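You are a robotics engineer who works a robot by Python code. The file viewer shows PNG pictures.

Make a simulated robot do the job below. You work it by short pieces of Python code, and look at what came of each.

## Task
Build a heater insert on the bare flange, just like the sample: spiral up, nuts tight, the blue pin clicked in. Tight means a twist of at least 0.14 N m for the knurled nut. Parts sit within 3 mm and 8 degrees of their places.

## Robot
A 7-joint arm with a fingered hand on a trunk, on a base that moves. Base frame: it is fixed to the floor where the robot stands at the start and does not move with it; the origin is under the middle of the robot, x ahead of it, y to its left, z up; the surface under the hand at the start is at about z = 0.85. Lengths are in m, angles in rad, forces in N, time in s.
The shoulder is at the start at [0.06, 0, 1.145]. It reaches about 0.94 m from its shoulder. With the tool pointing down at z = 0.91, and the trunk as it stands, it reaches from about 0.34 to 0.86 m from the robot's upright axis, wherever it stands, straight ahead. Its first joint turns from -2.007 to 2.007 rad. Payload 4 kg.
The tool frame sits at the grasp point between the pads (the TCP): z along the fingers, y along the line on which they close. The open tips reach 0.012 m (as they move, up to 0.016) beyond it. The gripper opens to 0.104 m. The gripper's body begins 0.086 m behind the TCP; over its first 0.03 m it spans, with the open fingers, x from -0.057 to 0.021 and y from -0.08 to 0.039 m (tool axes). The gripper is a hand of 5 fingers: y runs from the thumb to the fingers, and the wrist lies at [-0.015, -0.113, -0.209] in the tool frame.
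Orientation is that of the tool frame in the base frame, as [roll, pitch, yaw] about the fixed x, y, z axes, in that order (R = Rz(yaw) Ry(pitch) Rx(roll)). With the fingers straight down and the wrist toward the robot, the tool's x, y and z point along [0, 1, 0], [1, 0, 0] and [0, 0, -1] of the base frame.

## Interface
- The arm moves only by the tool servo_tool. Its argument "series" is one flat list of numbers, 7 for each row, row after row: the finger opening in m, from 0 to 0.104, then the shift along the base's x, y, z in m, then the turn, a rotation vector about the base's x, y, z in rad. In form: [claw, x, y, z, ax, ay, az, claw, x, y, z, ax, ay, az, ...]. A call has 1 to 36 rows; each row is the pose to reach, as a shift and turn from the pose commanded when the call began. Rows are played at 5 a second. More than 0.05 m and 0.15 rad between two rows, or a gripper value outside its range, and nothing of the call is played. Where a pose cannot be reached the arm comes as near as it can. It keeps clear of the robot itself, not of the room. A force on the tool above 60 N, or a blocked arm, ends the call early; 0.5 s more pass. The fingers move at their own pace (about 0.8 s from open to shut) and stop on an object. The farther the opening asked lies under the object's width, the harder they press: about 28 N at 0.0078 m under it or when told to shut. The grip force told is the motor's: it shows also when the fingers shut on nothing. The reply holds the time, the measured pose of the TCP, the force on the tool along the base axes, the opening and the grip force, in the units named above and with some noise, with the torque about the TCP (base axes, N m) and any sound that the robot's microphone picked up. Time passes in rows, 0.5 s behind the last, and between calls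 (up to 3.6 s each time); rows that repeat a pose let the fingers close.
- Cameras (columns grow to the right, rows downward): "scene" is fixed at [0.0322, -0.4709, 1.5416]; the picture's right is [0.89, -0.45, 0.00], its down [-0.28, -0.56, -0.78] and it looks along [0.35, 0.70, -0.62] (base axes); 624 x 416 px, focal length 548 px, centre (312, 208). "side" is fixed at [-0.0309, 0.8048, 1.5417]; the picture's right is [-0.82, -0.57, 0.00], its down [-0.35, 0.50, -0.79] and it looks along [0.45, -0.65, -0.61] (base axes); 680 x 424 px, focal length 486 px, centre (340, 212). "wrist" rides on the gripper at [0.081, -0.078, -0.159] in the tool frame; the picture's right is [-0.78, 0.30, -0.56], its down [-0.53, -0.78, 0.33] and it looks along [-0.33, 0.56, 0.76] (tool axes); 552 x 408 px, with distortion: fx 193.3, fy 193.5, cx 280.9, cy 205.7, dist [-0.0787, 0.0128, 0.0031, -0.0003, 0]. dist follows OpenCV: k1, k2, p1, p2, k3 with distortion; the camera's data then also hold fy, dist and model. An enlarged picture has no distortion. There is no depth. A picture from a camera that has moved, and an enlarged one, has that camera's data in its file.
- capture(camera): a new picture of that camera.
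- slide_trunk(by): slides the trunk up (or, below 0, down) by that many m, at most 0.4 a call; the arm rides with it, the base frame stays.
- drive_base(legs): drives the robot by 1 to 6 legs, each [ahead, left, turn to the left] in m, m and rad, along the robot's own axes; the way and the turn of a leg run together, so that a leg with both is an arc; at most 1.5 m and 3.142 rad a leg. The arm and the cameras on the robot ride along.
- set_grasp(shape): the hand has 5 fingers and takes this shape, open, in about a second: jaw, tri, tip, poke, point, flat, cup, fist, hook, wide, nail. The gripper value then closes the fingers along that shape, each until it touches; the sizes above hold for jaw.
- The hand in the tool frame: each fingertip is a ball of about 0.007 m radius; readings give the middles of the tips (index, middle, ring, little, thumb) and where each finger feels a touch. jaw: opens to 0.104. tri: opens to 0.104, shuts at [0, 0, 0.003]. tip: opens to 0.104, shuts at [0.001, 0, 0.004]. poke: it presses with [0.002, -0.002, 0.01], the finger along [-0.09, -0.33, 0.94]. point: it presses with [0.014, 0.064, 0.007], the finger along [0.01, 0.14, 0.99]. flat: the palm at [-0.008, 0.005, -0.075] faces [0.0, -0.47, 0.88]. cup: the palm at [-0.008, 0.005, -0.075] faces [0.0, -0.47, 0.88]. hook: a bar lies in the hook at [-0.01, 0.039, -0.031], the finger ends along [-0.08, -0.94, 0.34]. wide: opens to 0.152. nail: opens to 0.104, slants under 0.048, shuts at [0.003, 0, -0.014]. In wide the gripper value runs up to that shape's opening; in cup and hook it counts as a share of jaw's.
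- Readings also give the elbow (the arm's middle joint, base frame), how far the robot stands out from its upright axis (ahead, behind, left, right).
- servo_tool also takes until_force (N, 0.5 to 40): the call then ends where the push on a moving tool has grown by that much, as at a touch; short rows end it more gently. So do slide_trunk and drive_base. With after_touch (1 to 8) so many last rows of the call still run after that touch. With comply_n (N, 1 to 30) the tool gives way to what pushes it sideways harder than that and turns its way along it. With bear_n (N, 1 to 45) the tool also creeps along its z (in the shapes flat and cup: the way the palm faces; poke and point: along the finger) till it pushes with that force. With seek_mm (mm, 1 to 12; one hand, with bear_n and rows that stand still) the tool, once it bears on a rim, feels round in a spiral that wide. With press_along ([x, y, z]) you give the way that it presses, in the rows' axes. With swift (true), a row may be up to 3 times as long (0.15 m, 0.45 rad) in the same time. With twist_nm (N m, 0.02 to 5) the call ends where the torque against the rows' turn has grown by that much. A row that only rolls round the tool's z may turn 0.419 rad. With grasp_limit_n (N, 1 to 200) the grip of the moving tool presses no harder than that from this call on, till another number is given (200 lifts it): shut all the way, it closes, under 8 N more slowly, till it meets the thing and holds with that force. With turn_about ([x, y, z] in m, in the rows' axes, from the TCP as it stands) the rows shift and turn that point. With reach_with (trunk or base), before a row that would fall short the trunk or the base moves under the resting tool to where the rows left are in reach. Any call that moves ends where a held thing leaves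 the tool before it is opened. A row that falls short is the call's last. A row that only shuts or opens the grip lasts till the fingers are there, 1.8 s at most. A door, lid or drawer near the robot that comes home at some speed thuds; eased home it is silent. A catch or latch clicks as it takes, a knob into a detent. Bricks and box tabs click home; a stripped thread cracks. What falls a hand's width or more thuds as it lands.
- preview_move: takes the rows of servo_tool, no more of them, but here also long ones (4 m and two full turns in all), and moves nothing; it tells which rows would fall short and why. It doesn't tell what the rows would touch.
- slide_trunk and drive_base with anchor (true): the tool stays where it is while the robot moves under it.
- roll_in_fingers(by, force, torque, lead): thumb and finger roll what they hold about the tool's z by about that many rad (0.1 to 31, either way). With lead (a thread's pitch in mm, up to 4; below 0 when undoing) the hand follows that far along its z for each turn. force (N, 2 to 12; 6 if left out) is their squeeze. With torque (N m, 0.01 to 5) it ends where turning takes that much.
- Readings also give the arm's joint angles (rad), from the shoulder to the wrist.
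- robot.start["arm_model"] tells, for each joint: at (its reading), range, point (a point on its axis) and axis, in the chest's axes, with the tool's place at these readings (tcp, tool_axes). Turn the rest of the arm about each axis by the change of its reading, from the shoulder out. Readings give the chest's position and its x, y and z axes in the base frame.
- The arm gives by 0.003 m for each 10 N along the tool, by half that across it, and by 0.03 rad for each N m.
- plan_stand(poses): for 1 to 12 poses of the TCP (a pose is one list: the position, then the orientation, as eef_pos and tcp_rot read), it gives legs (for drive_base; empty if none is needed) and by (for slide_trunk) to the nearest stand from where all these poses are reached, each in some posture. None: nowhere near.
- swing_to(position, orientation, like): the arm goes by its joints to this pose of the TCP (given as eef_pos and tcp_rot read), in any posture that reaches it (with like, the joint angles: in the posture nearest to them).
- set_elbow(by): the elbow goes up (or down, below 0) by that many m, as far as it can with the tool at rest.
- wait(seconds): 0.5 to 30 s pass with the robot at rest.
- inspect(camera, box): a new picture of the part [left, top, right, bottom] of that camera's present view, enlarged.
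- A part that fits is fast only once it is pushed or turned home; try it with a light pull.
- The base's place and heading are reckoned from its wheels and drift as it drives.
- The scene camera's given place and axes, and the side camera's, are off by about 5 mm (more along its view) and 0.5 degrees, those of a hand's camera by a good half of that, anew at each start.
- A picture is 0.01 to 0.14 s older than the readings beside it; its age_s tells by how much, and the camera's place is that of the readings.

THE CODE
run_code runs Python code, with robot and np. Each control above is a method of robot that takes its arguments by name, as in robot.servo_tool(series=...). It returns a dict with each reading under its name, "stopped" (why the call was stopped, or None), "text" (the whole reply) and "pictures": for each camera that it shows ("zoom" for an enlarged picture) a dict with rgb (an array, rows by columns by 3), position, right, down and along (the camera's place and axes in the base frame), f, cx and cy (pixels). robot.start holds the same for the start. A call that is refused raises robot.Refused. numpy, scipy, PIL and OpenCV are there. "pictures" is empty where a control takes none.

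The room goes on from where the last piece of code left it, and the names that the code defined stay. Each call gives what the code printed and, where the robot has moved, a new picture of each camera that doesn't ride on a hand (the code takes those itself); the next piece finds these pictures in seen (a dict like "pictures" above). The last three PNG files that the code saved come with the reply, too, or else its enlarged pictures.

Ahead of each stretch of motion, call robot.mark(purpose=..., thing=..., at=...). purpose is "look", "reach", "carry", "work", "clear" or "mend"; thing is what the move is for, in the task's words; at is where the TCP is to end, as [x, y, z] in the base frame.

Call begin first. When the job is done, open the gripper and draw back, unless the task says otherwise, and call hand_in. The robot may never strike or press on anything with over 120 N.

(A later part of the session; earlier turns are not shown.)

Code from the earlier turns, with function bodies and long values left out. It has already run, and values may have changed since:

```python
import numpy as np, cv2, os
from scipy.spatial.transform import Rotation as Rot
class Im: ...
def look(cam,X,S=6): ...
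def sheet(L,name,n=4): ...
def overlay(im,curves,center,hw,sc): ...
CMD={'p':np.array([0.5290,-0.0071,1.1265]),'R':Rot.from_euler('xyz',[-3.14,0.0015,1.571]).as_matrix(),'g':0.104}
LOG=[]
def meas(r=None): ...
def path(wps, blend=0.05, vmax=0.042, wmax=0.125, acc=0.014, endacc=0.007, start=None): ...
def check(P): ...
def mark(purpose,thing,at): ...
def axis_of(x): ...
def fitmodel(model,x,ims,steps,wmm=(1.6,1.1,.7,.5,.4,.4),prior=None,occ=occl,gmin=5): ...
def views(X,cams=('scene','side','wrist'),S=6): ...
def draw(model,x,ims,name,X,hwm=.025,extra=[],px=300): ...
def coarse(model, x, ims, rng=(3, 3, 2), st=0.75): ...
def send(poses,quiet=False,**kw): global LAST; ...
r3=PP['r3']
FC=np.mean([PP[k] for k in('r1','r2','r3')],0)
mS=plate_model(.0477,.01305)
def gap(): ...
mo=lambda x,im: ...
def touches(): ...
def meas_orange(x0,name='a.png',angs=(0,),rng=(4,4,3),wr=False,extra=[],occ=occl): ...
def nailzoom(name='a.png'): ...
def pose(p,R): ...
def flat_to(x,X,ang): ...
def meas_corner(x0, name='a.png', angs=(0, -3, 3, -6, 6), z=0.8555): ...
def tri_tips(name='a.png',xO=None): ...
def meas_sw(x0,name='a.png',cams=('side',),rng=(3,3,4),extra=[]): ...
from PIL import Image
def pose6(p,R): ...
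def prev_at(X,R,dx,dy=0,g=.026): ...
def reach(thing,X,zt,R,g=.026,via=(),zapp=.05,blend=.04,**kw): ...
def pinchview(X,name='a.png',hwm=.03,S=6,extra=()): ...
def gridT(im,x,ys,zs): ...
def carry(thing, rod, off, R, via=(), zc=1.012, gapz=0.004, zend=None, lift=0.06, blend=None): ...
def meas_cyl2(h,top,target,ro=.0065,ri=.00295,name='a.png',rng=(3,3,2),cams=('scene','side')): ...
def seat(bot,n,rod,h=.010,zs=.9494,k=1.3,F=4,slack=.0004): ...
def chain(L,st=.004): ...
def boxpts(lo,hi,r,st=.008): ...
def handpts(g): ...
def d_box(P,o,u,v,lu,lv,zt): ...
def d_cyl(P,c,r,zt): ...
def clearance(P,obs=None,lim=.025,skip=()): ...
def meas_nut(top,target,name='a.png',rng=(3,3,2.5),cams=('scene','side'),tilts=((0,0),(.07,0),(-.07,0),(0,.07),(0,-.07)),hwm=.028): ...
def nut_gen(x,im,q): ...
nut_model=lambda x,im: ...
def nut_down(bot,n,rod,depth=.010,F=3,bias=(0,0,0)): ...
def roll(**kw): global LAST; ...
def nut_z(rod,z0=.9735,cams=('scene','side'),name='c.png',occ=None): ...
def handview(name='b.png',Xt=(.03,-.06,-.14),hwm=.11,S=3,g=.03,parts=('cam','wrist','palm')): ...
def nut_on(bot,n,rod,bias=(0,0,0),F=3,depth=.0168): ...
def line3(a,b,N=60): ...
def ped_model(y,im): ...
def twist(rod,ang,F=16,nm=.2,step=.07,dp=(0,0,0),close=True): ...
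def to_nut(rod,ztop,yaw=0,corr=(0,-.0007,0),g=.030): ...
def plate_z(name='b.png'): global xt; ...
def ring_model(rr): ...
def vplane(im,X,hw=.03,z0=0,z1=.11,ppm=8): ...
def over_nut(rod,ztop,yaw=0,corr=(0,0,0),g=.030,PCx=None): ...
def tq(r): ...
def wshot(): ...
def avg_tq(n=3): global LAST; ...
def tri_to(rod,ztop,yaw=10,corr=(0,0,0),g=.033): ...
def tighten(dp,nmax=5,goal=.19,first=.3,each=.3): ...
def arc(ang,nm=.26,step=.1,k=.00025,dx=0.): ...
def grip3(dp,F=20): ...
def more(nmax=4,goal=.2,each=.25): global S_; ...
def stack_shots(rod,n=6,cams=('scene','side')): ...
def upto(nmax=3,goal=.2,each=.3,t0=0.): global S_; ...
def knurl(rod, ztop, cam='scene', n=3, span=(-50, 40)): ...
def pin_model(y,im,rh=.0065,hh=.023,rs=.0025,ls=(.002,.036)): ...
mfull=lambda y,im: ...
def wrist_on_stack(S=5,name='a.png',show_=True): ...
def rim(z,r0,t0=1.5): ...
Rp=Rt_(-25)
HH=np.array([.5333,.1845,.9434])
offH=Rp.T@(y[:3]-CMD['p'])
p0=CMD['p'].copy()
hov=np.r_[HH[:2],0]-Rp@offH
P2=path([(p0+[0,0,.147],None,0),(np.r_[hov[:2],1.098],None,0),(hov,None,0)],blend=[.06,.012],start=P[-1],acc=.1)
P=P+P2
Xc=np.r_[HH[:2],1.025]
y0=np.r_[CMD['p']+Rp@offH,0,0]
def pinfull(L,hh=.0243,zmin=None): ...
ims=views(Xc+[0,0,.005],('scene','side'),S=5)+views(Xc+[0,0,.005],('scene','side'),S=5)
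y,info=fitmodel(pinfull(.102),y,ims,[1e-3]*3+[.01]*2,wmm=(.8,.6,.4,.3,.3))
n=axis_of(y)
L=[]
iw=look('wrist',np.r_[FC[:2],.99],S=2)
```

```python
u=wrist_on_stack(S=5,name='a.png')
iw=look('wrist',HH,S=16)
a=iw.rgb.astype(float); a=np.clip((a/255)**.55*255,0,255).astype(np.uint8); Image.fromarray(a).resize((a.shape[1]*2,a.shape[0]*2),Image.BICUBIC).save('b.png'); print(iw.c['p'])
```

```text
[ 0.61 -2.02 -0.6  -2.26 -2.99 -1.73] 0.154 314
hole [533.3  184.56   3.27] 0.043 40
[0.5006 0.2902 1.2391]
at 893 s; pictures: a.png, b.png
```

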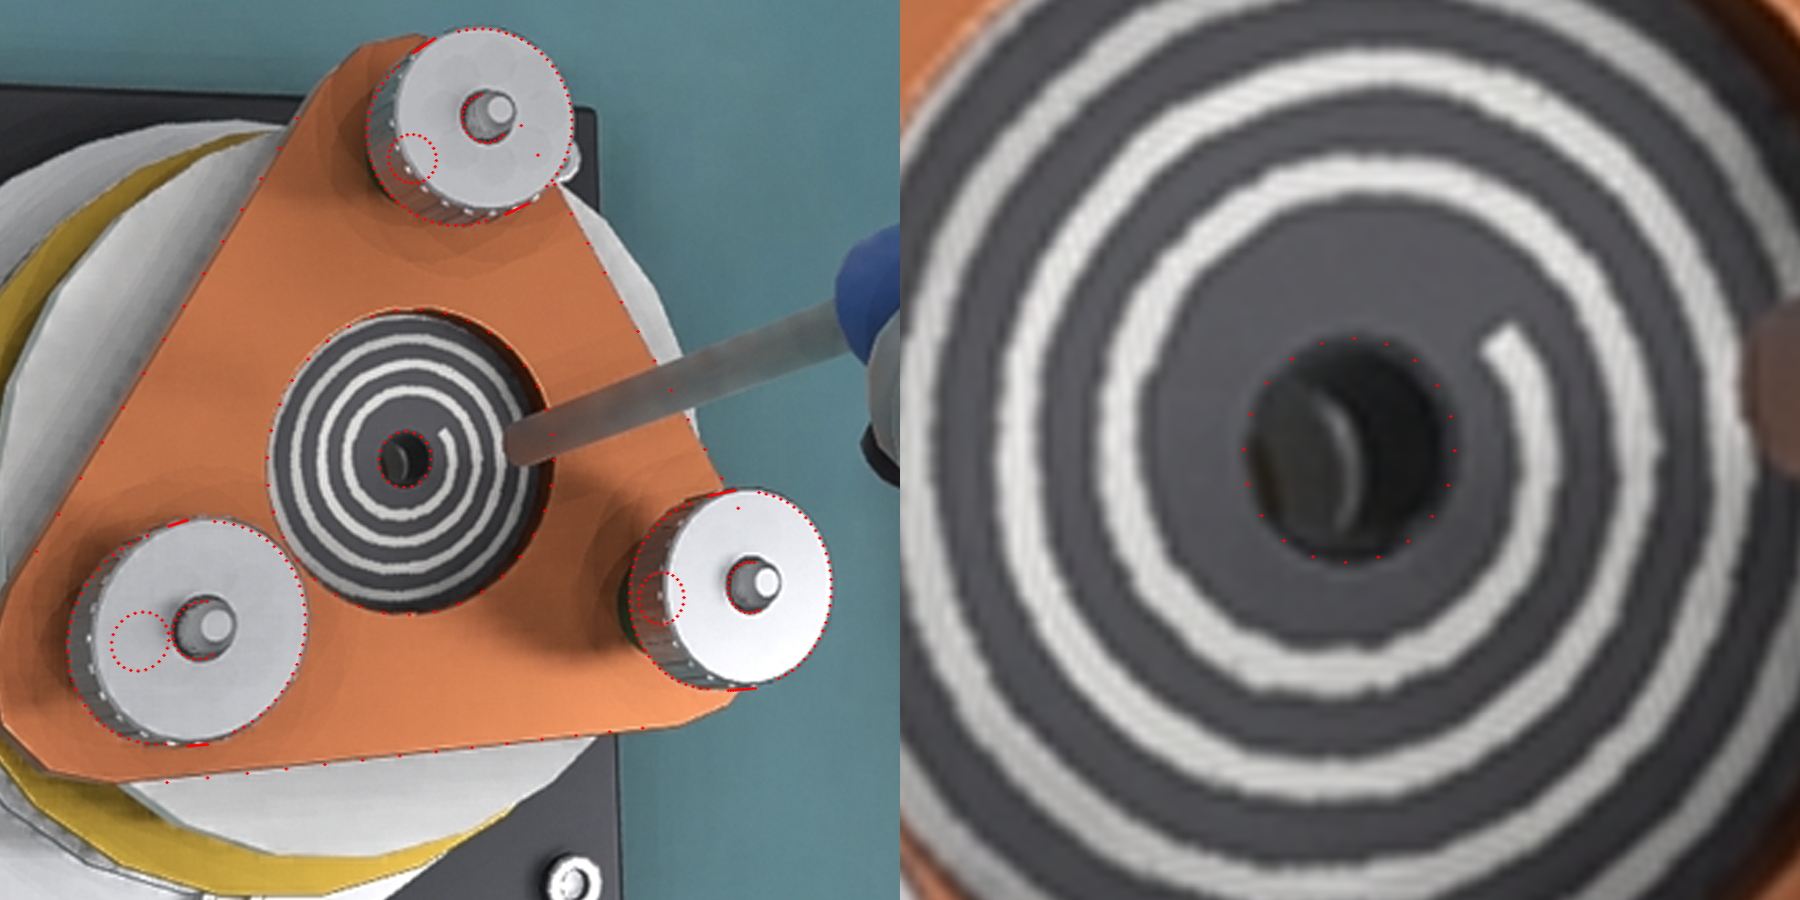

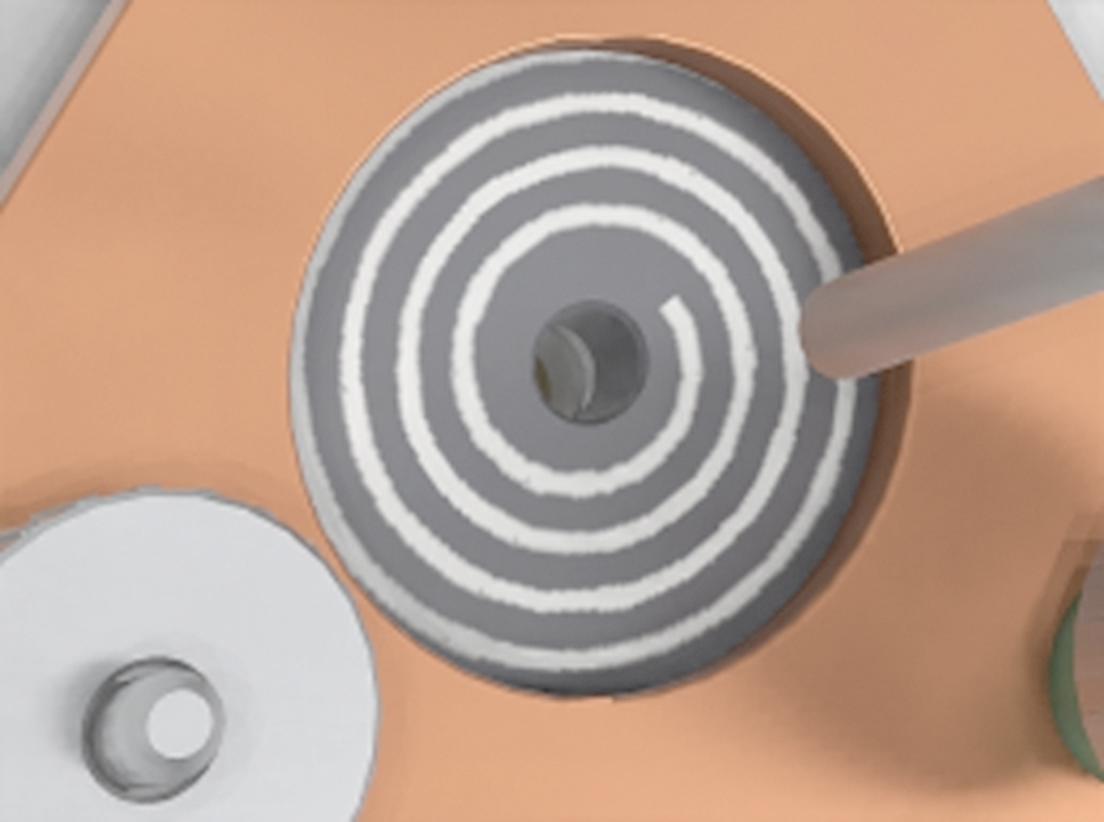

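```python
LP=.104
AIM=np.array([.5331,.1848])
def pin_to(y,tip,k=1.):
    n=axis_of(y); rv=np.cross(n,[0,0,1.]); dR=Rot.from_rotvec(rv*k).as_matrix()
    t0=y[:3]-LP*n
    return np.array(tip)-dR@(t0-CMD['p']),dR@CMD['R']
p1,R1=pin_to(y,np.r_[AIM,.9475]); print(p1,p1-CMD['p'])
P=path([(p1,R1,0)],vmax=.014,acc=.006,endacc=.004); print(len(P),check(P))
r=send(P+[P[-1]])
def pin_meas(yg,name='a.png',hwm=.06):
    Xc=yg[:3]-[0,0,min(.05,(yg[2]-.95)/2)]
    ims=views(Xc,('scene','side'),S=5)+views(Xc,('scene','side'),S=5)
    Lv=min(.102,yg[2]-.9665)
    m=pinfull(Lv) if Lv>.036 else (lambda y,im:pin_model(y,im,hh=.0243,ls=(.001,.007)))
    yy,info=fitmodel(m,yg,ims,[1e-3]*3+[.01]*2,wmm=(1.6,1.1,.8,.6,.4,.3,.3)); n=axis_of(yy)
    print('top',np.round(yy[:3],5),'tilt deg',np.round(np.degrees(yy[3:5]),2),'tip',np.round(yy[:3]-LP*n,5),'at heater',np.round((yy[:3]-n*(yy[2]-.9434)/n[2])[:2],5),info)
    draw(m,yy,ims[:2],name,Xc,hwm=hwm,px=400); return yy
y=pin_meas(np.r_[AIM,.9475+LP,0,0])
iw=look('wrist',HH,S=12); a=iw.rgb.astype(float); a=np.clip((a/255)**.7*255,0,255).astype(np.uint8); Image.fromarray(a).resize((a.shape[1]*2,a.shape[0]*2),Image.BICUBIC).save('b.png'); print(iw.c['p'])
```

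```text
[0.5319 0.1846 1.0475] [-0.0009  0.0015 -0.0305]
5 every row is in reach
time_s: 894.8 | eef_pos: [0.5322, 0.184, 1.0484] | tcp_rot: [3.107, 0.002, 1.132] | wrist_force: [-0.3, 0.6, 0.2] | wrist_torque: [0.01, -0.02, 0.05] | gripper_width: 0.0098 | grasp_force: 10.9 | fingertips: [[0.002, 0.0098, 0.0035], [-0.0086, -0.0012, -0.0587], [-0.025, -0.004, -0.0657], [-0.0373, -0.0058, -0.0694], [0.0001, -0.0123, 0.0034]] | touch: [[0.0009, 0.0047, 0.0037], -, -, -, [-0.0009, -0.0069, 0.0031]] | joints allow a turn about the tool's z of: [2.443, -4.189]
top [0.5314 0.1852 1.0513] tilt deg [-1.43  0.29] tip [0.534  0.1847 0.9473] at heater [0.5341 0.1847] {'med': 0.094, 'n': 764, 'sd': array([0.04, 0.05, 0.05, 0.78, 0.94])}
[0.4933 0.2944 1.2057]
at 895 s; pictures: scene, side, a.png, b.png
```

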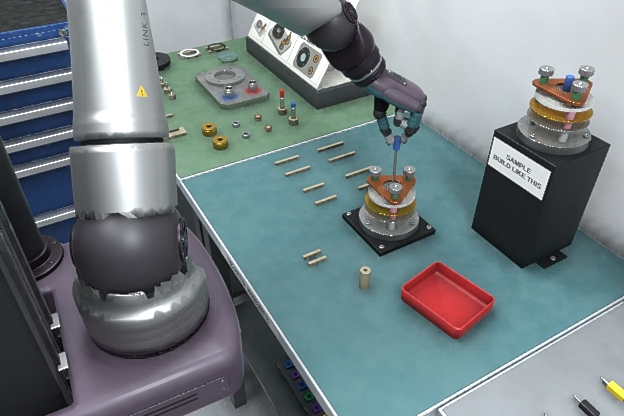

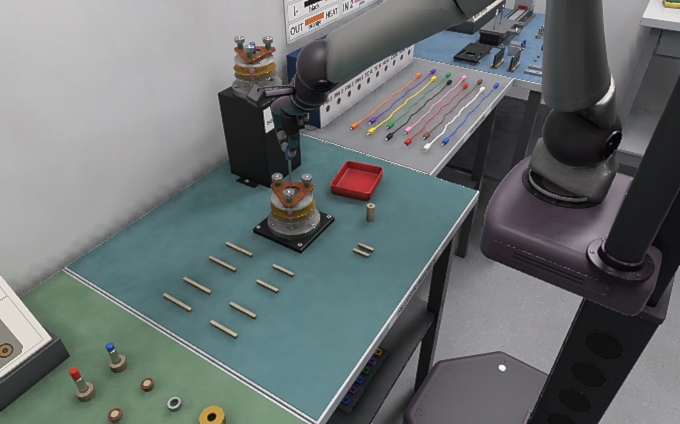

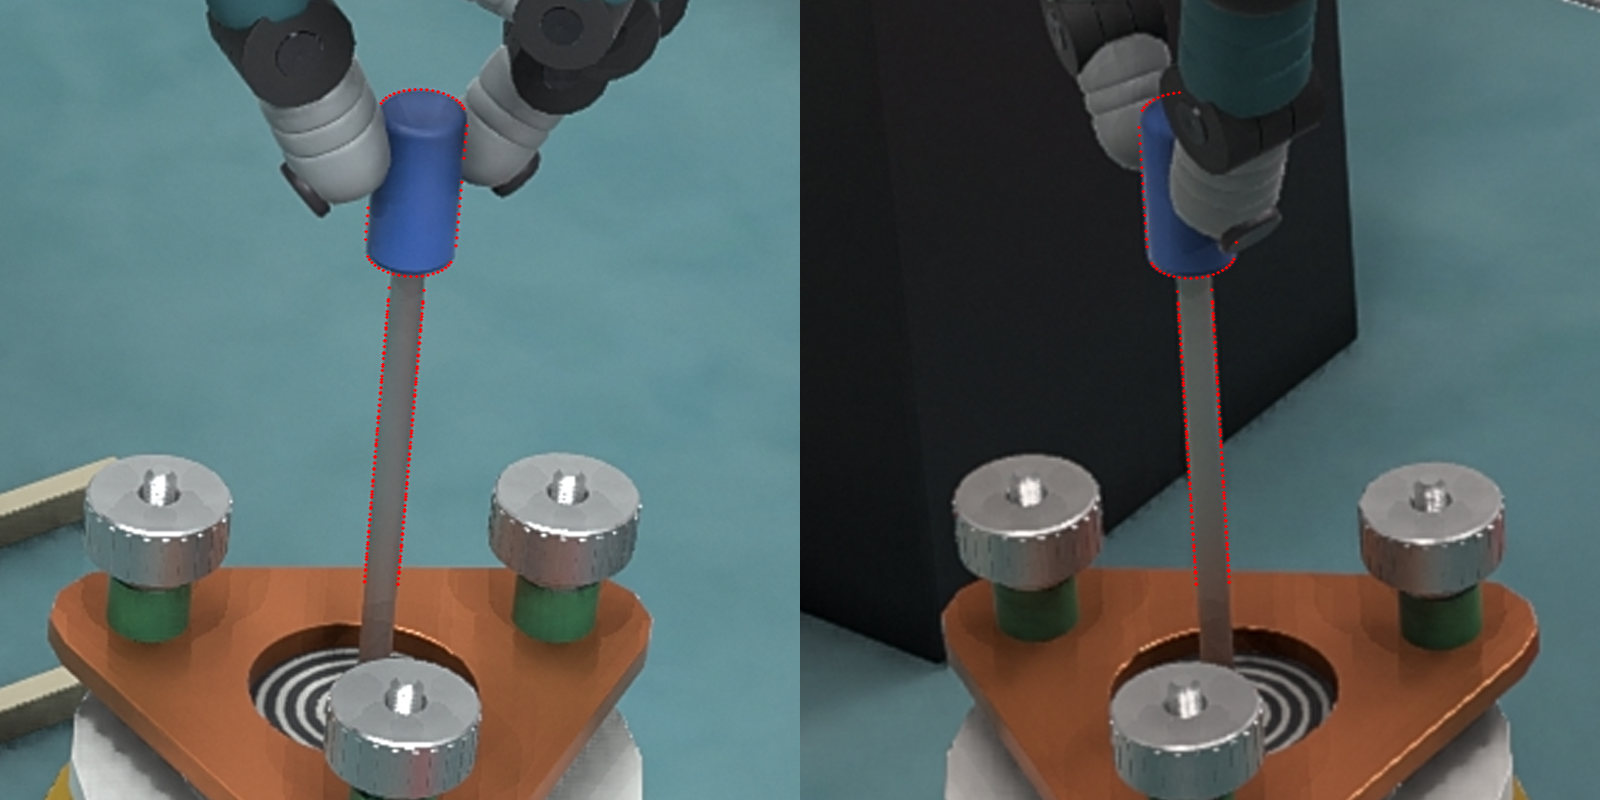

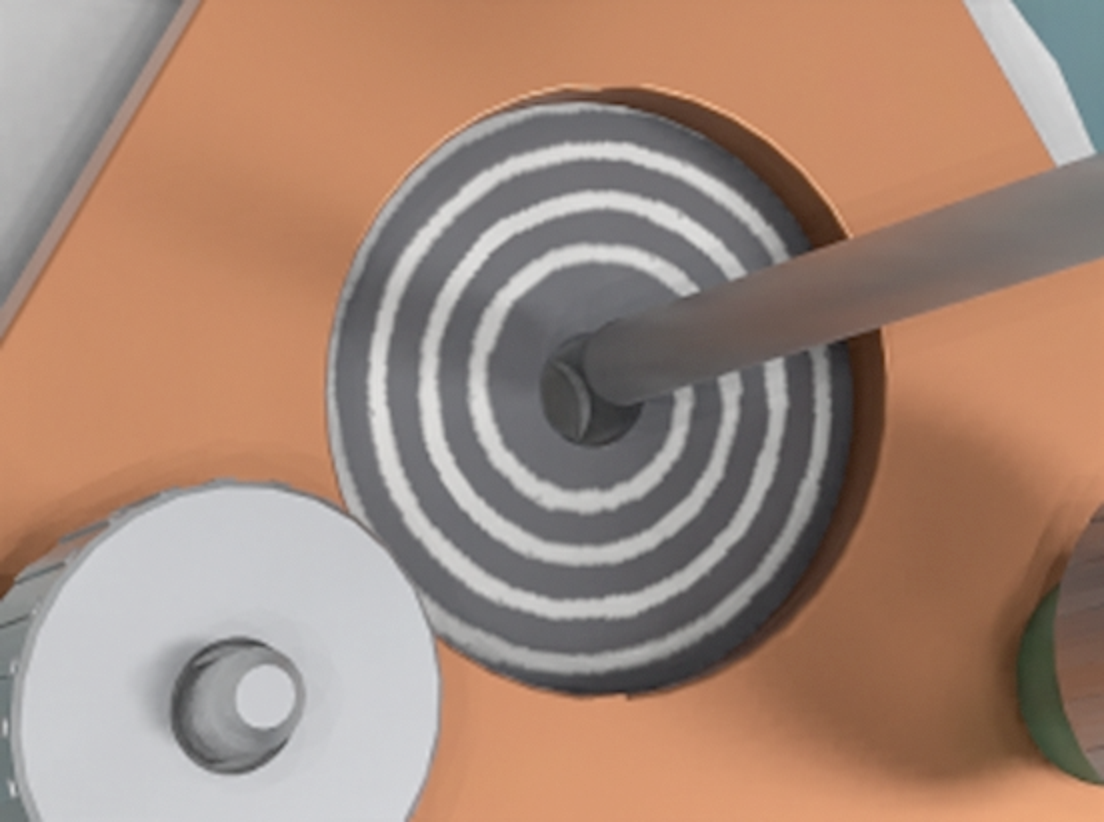

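```python
P=[]
for tip,k in [((.5335,.1847,.9452),0),((.5333,.1847,.9425),0),((.5332,.1847,.9395),.2),((.5332,.1847,.936),.5),((.5331,.1848,.932),.8),((.5330,.1849,.928),1),((.5330,.1849,.924),1),((.5330,.1849,.921),1)]:
    p_,R_=pin_to(y,tip,k); P.append((p_,R_,0))
print(np.round([p-CMD['p'] for p,_,_ in P],4))
r=send(P+[P[-1]],until_force=4); print(r['stopped'],gap(),touches())
y=pin_meas(np.r_[.5331,.1848,meas()[0][2]+.003,0,0])
iw=look('wrist',HH,S=10); a=iw.rgb.astype(float); a=np.clip((a/255)**.7*255,0,255).astype(np.uint8); Image.fromarray(a).resize((a.shape[1]*2,a.shape[0]*2),Image.BICUBIC).save('b.png')
```

```text
[[-0.0005  0.     -0.0021]
 [-0.0007  0.     -0.0048]
 [-0.0003 -0.0001 -0.0078]
 [ 0.0004 -0.0002 -0.0113]
 [ 0.0011 -0.0003 -0.0153]
 [ 0.0015 -0.0003 -0.0193]
 [ 0.0015 -0.0003 -0.0233]
 [ 0.0015 -0.0003 -0.0263]]
time_s: 897.1 | eef_pos: [0.5341, 0.1853, 1.0224] | tcp_rot: [3.131, 0.003, 1.131] | wrist_force: [0.1, -0.4, -0.3] | wrist_torque: [-0.05, -0.04, -0.01] | gripper_width: 0.0093 | grasp_force: 10.5 | fingertips: [[0.0008, 0.0075, 0.003], [-0.0086, -0.0012, -0.0587], [-0.025, -0.004, -0.0657], [-0.0363, -0.0062, -0.0705], [0.0026, -0.0103, 0.0022]] | touch: [[0.0013, 0.0056, 0.0025], -, -, -, [0.0012, -0.0071, 0.002]] | joints allow a turn about the tool's z of: [2.443, -4.189]
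None 0.017908657124418904 [[0.5, -1.9, -0.5], None, None, None, [-1.4, 3.2, -0.2]]
top [0.5342 0.1861 1.0259] tilt deg [0.82 0.61] tip [0.5327 0.185  0.9219] at heater [0.5331 0.1852] {'med': 0.088, 'n': 720, 'sd': array([0.06, 0.06, 0.05, 1.39, 1.52])}
at 897 s; pictures: scene, side, a.png, b.png
```

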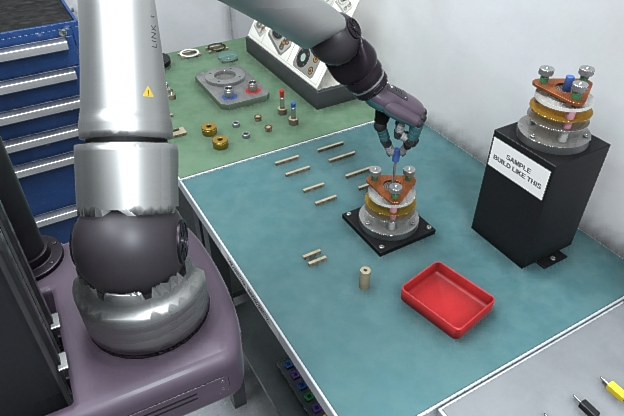

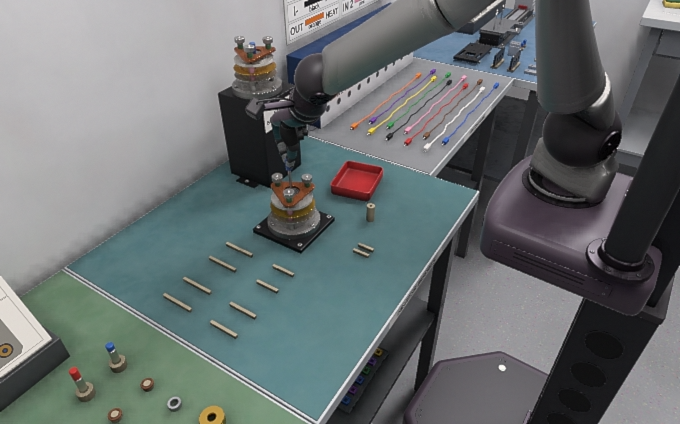

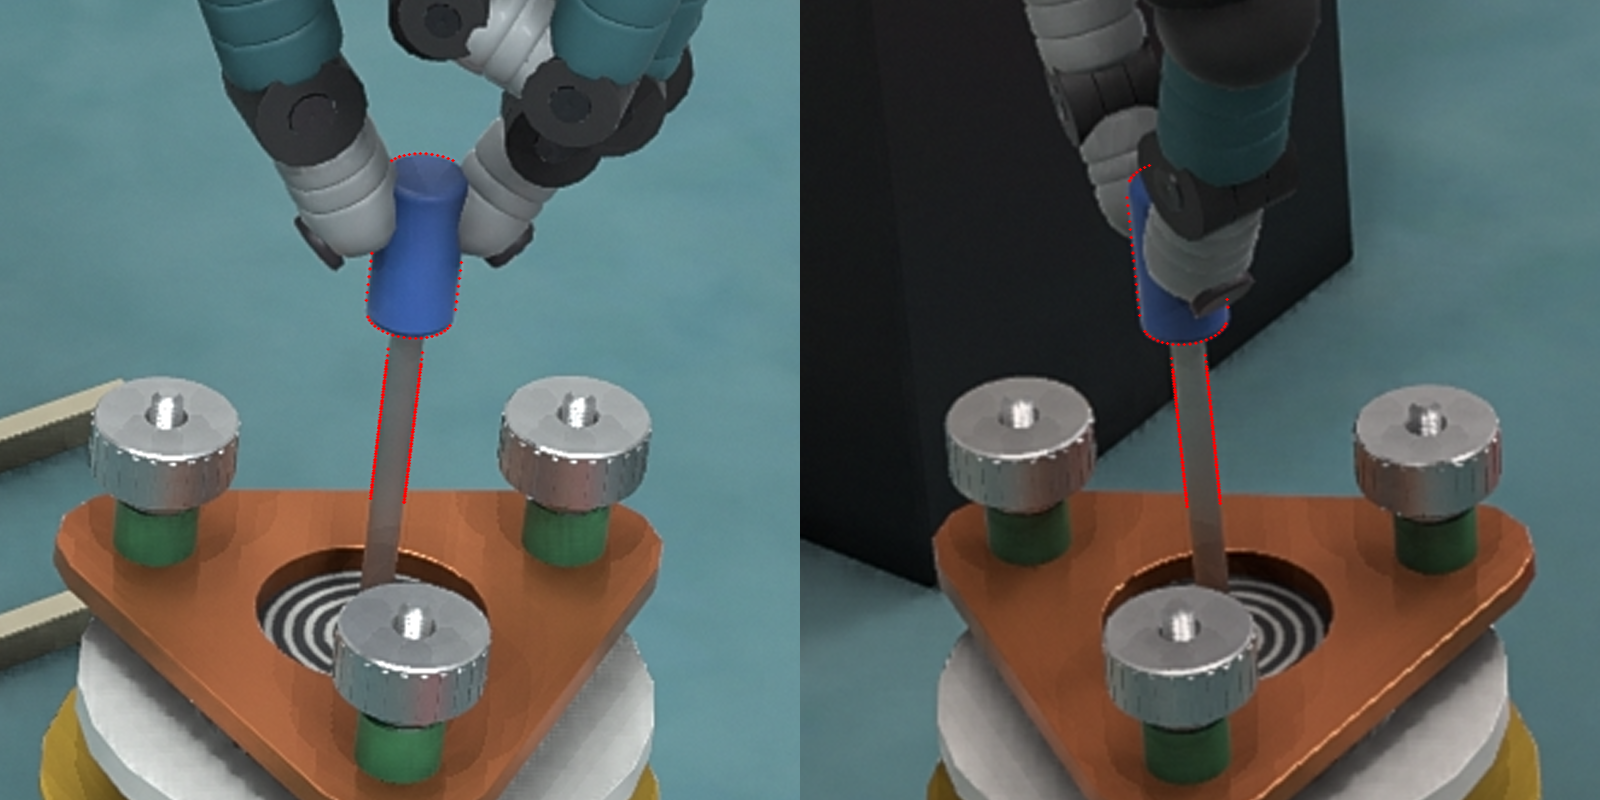

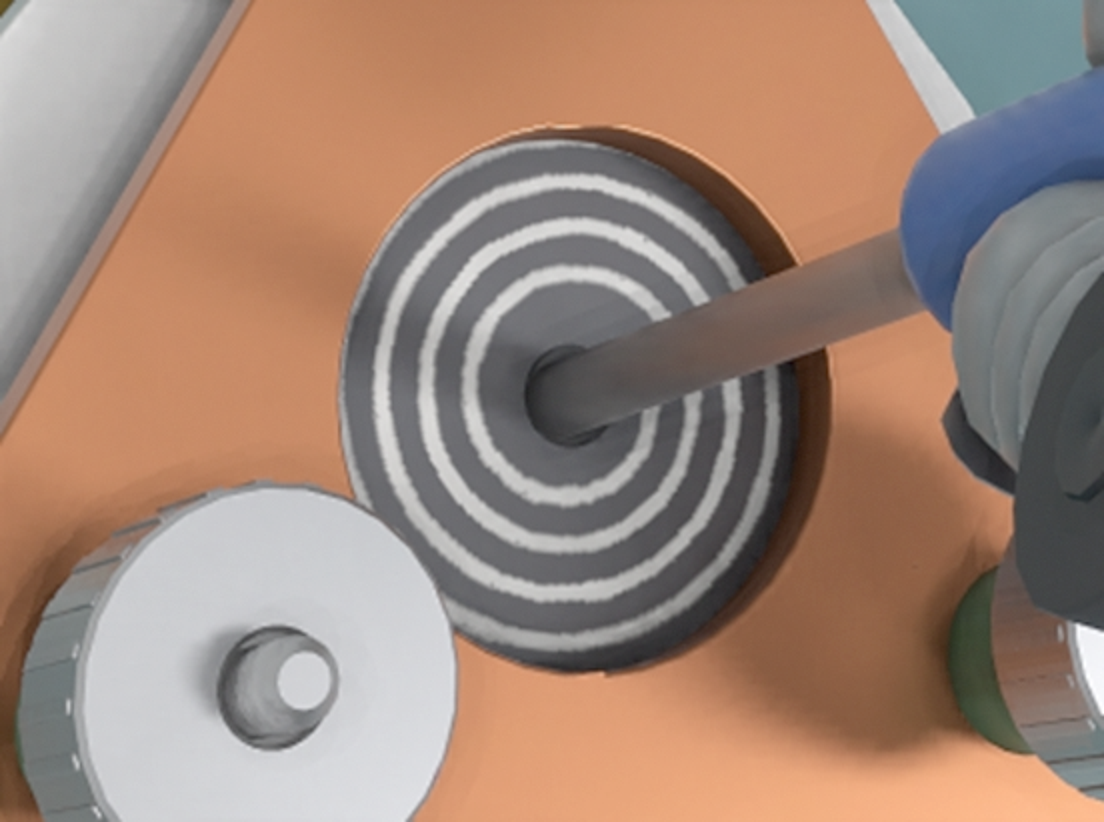

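```python
p0=CMD['p'].copy(); R0=CMD['R'].copy()
P=[(p0+d,R0,0) for d in np.array([[-.0008,-.0008,-.002],[-.0012,-.0013,-.005]]+[[-.0012,-.0013-.0003*i/10,-.005-.0045*i] for i in range(1,11)])]
print(clearance([(p,R,.013) for p,R,_ in P+[(P[-1][0]-[0,0,.009],R0,0)]],skip=[(k,'pin') for k in('thumb','index','curled')]))
r=send(P+[P[-1]],until_force=4); print(r['stopped'],gap(),touches())
y=pin_meas(np.r_[.5331,.1850,meas()[0][2]+.003,0,0])
iw=look('wrist',HH,S=6); a=iw.rgb.astype(float); a=np.clip((a/255)**.7*255,0,255).astype(np.uint8); Image.fromarray(a).resize((a.shape[1]*2,a.shape[0]*2),Image.BICUBIC).save('b.png')
```

```text
{('index', 'rods'): (np.float64(-1.5), 12), ('thumb', 'rods'): (np.float64(2.5), 12), ('index', 'stack'): (np.float64(1.5), 12), ('thumb', 'stack'): (np.float64(0.7), 12), ('curled', 'rods'): (np.float64(9.8), 12)}
time_s: 899.0 | eef_pos: [0.5344, 0.1834, 1.0042] | tcp_rot: [3.133, 0.002, 1.129] | wrist_force: [-1.2, 1.1, -2.1] | wrist_torque: [-0.01, 0.01, -0.01] | gripper_width: 0.0091 | grasp_force: 11.1 | fingertips: [[0.0008, 0.0075, 0.003], [-0.0086, -0.0012, -0.0587], [-0.025, -0.004, -0.0657], [-0.0363, -0.0062, -0.0705], [0.0009, -0.0116, 0.0026]] | touch: [[0.0011, 0.0064, 0.0021], -, -, -, [0.001, -0.0076, 0.0025]] | joints allow a turn about the tool's z of: [2.443, -4.189] | stopped in row 7: the force on the tool changed by as much as was asked; the commanded pose now lies on the row's line, as far along as the tool got
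stopped in row 7: the force on the tool changed by as much as was asked; the commanded pose now lies on the row's line, as far along as the tool got 0.01910444974344982 [[0.3, -1.1, -0.9], None, None, None, [0.1, 4.0, -0.1]]
top [0.5333 0.1839 1.0074] tilt deg [ 0.29 -0.78] tip [0.5328 0.1853 0.9034] at heater [0.533  0.1848] {'med': 0.088, 'n': 751, 'sd': array([0.08, 0.08, 0.05, 2.41, 2.5 ])}
at 899 s; pictures: scene, side, a.png, b.png
```

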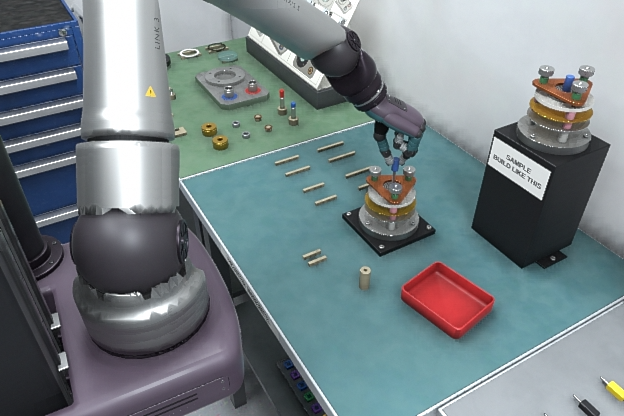

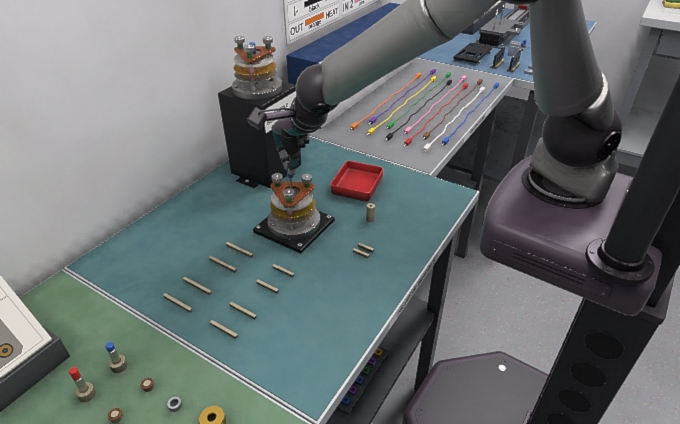

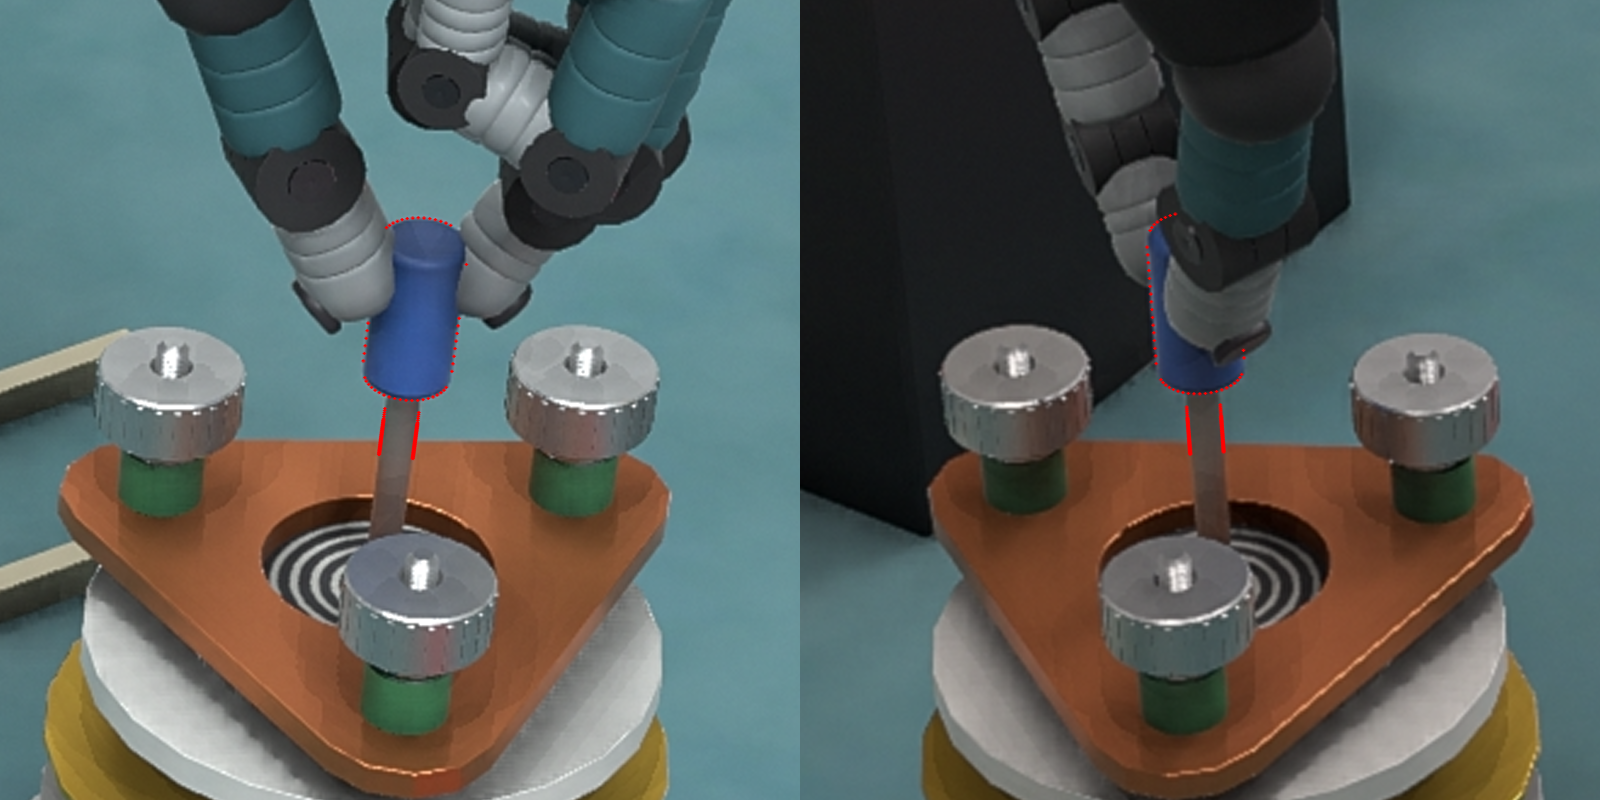

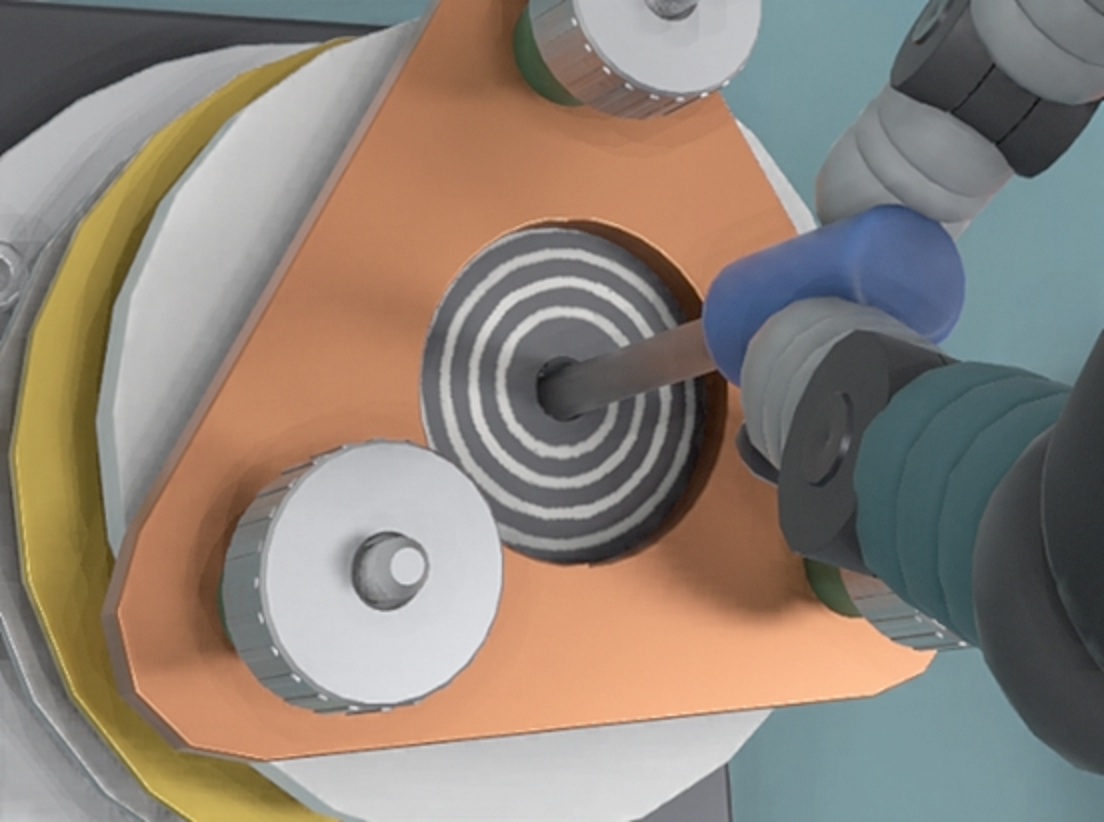

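```python
print(LOG[-1][2]['text'])
Xc=np.r_[FC[:2],.905]
ims=views(Xc,('scene','side'),S=5)
L=[]
for im in ims:
    hw=im.c['f']*.062/np.linalg.norm(im.c['p']-Xc); L.append(overlay(im,[],Xc,hw,450/hw))
sheet(L,'a.png',2)
```

```text
time_s: 899.0
eef_pos: [0.5344, 0.1834, 1.0042]
tcp_rot: [3.133, 0.002, 1.129]
wrist_force: [-1.2, 1.1, -2.1]
wrist_torque: [-0.01, 0.01, -0.01]
gripper_width: 0.0091
grasp_force: 11.1
shape: tip
fingertips: [[0.0008, 0.0075, 0.003], [-0.0086, -0.0012, -0.0587], [-0.025, -0.004, -0.0657], [-0.0363, -0.0062, -0.0705], [0.0009, -0.0116, 0.0026]]
touch: [[0.0011, 0.0064, 0.0021], -, -, -, [0.001, -0.0076, 0.0025]]
joint angles: [-1.126, 0.653, -0.77, 1.817, -0.237, 0.449, 1.189]
elbow: [0.1492, 0.1917, 1.4282]
joints allow a turn about the tool's z of: [2.443, -4.189]
trunk travel left (down, up): [-0.731, 0.259]
robot x, y, heading: [-0.0033, -0.0027, 0.003]
stands out: [0.58, 0.276, 0.283, 0.276]
chest position: [-0.0023, 0.0027, 1.1506]
chest axes: [[1.0, -0.0019, -0.0013], [0.0019, 1.0, -0.0017], [0.0013, 0.0017, 1.0]]
stopped in row 7: the force on the tool changed by as much as was asked; the commanded pose now lies on the row's line, as far along as the tool got
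at 899 s; pictures: a.png
```

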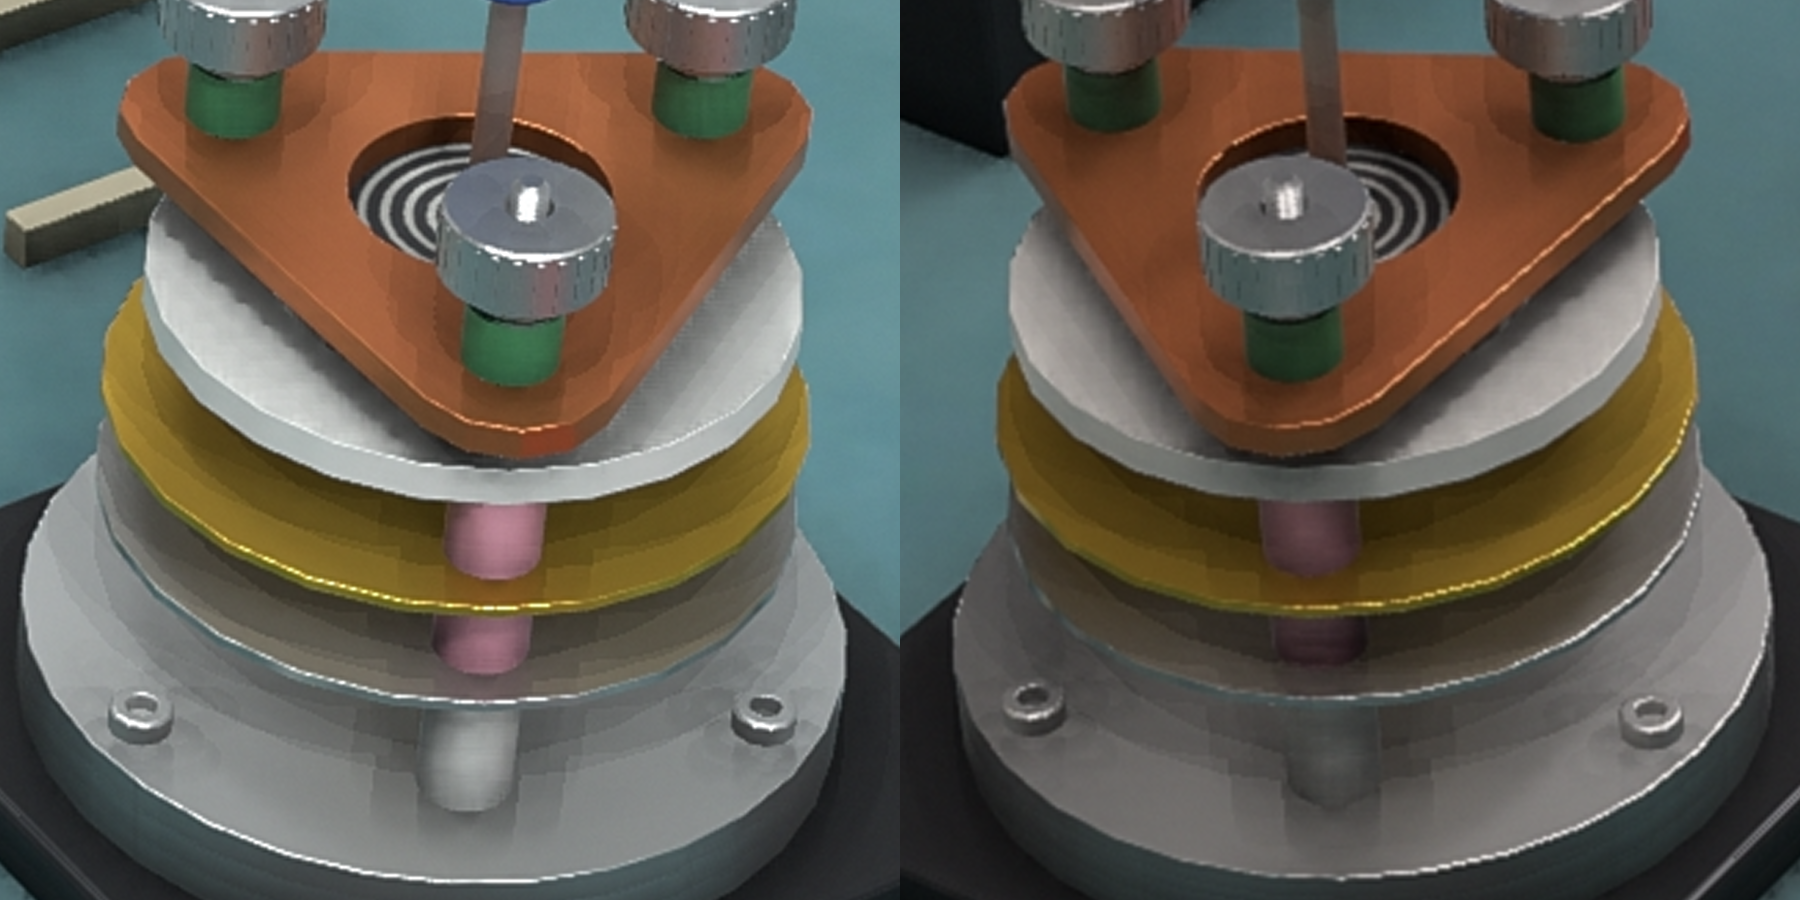

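```python
print([c.cell_contents for c in mS.__closure__], mS.__code__.co_freevars)
ims=views(Xc,('scene','side'),S=5)+views(Xc,('scene','side'),S=5)
noocc=lambda im,X:np.zeros(len(X),bool)
res={}
for nm,z,r_,t0 in [('flange',.8762,.058,1.5),('silver',.8998,.048,1.45),('gold',.9152,.048,1.6),('carrier',.9357,.044,1.7)]:
    m=rim(z,r_,t0)
    yy=np.array([FC[0],FC[1],r_,z])
    best=None
    for dr in np.arange(-.003,.0031,.001):
        y2,info=fitmodel(m,yy+[0,0,dr,0],ims,[1e-3]*4,wmm=(1,.8,.6,.4,.4),occ=noocc,prior=np.diag([.02,.02,.02,3]))
        if best is None or info['n']>best[1]['n']: best=(y2,info)
    res[nm]=best[0]; print(nm,np.round(best[0]*1000,2),best[1])
L=[]
for im in ims[:2]:
    hw=im.c['f']*.062/np.linalg.norm(im.c['p']-Xc); L.append(overlay(im,[rim(0,0,1.6)(v,im)[0] for v in res.values()],Xc,hw,450/hw))
sheet(L,'a.png',2)
```

```text
[True, 0.01305, 0.003, 0.0477] ('outer', 'rc', 'rh', 'ro')
flange [532.46 185.2   56.65 876.25] {'med': 0.082, 'n': 465, 'sd': array([0.03, 0.03, 0.04, 0.05])}
silver [532.52 185.18  47.19 900.15] {'med': 0.116, 'n': 376, 'sd': array([0.04, 0.03, 0.05, 0.06])}
gold [532.31 185.68  47.64 915.62] {'med': 0.153, 'n': 371, 'sd': array([0.04, 0.04, 0.04, 0.05])}
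carrier [532.8  185.21  43.72 935.65] {'med': 0.117, 'n': 391, 'sd': array([0.03, 0.03, 0.03, 0.05])}
at 899 s; pictures: a.png
```

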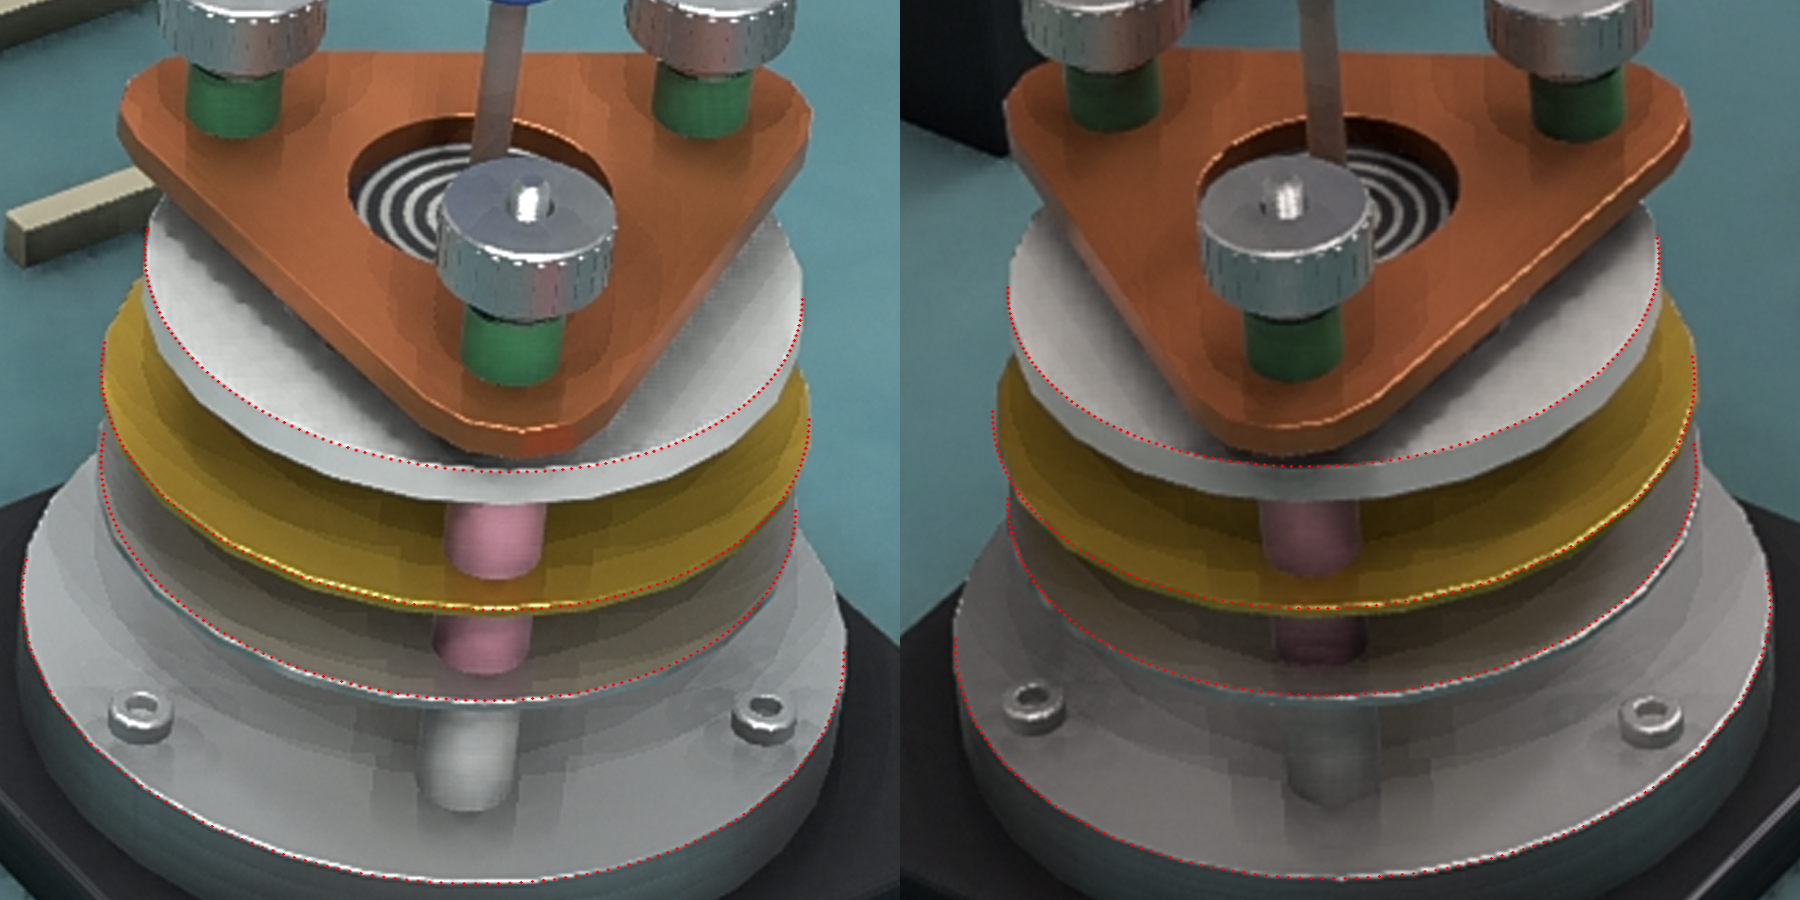

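```python
p0=CMD['p'].copy(); R0=CMD['R'].copy()
P=[(p0+[-.0001,.0005*min(i,3)/3,-.003*i],R0,0) for i in range(1,12)]
r=send(P+[P[-1]]*2,until_force=5.5); print(r['stopped'],gap(),touches())
y=pin_meas(np.r_[.5333,.1846,meas()[0][2]+.003,0,0],hwm=.045)
iw=look('wrist',HH+[0,0,.02],S=4); a=iw.rgb.astype(float); a=np.clip((a/255)**.7*255,0,255).astype(np.uint8); Image.fromarray(a).resize((a.shape[1]*2,a.shape[0]*2),Image.BICUBIC).save('b.png')
```

```text
time_s: 900.2 | eef_pos: [0.5345, 0.1837, 1.0027] | tcp_rot: [3.131, 0.005, 1.131] | wrist_force: [-0.4, 0.4, 1.2] | wrist_torque: [-0.03, -0.02, 0.02] | gripper_width: 0.0092 | grasp_force: 10.9 | fingertips: [[0.0008, 0.0075, 0.003], [-0.0086, -0.0012, -0.0587], [-0.025, -0.004, -0.0657], [-0.0363, -0.0062, -0.0705], [0.0009, -0.0116, 0.0026]] | touch: [[0.0011, 0.0062, 0.0034], -, -, -, [0.0005, -0.007, 0.0017]] | joints allow a turn about the tool's z of: [2.443, -4.189] | stopped in row 3: the force on the tool changed by as much as was asked; the commanded pose now lies on the row's line, as far along as the tool got
stopped in row 3: the force on the tool changed by as much as was asked; the commanded pose now lies on the row's line, as far along as the tool got 0.01910444974344982 [[0.3, -1.3, 0.4], None, None, None, [-0.4, 4.6, -0.9]]
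top [0.534  0.1842 1.0068] tilt deg [ 0.75 -0.94] tip [0.5326 0.1859 0.9029] at heater [0.5331 0.1853] {'med': 0.086, 'n': 726, 'sd': array([0.1 , 0.09, 0.05, 2.95, 2.82])}
at 900 s; pictures: scene, side, a.png, b.png
```

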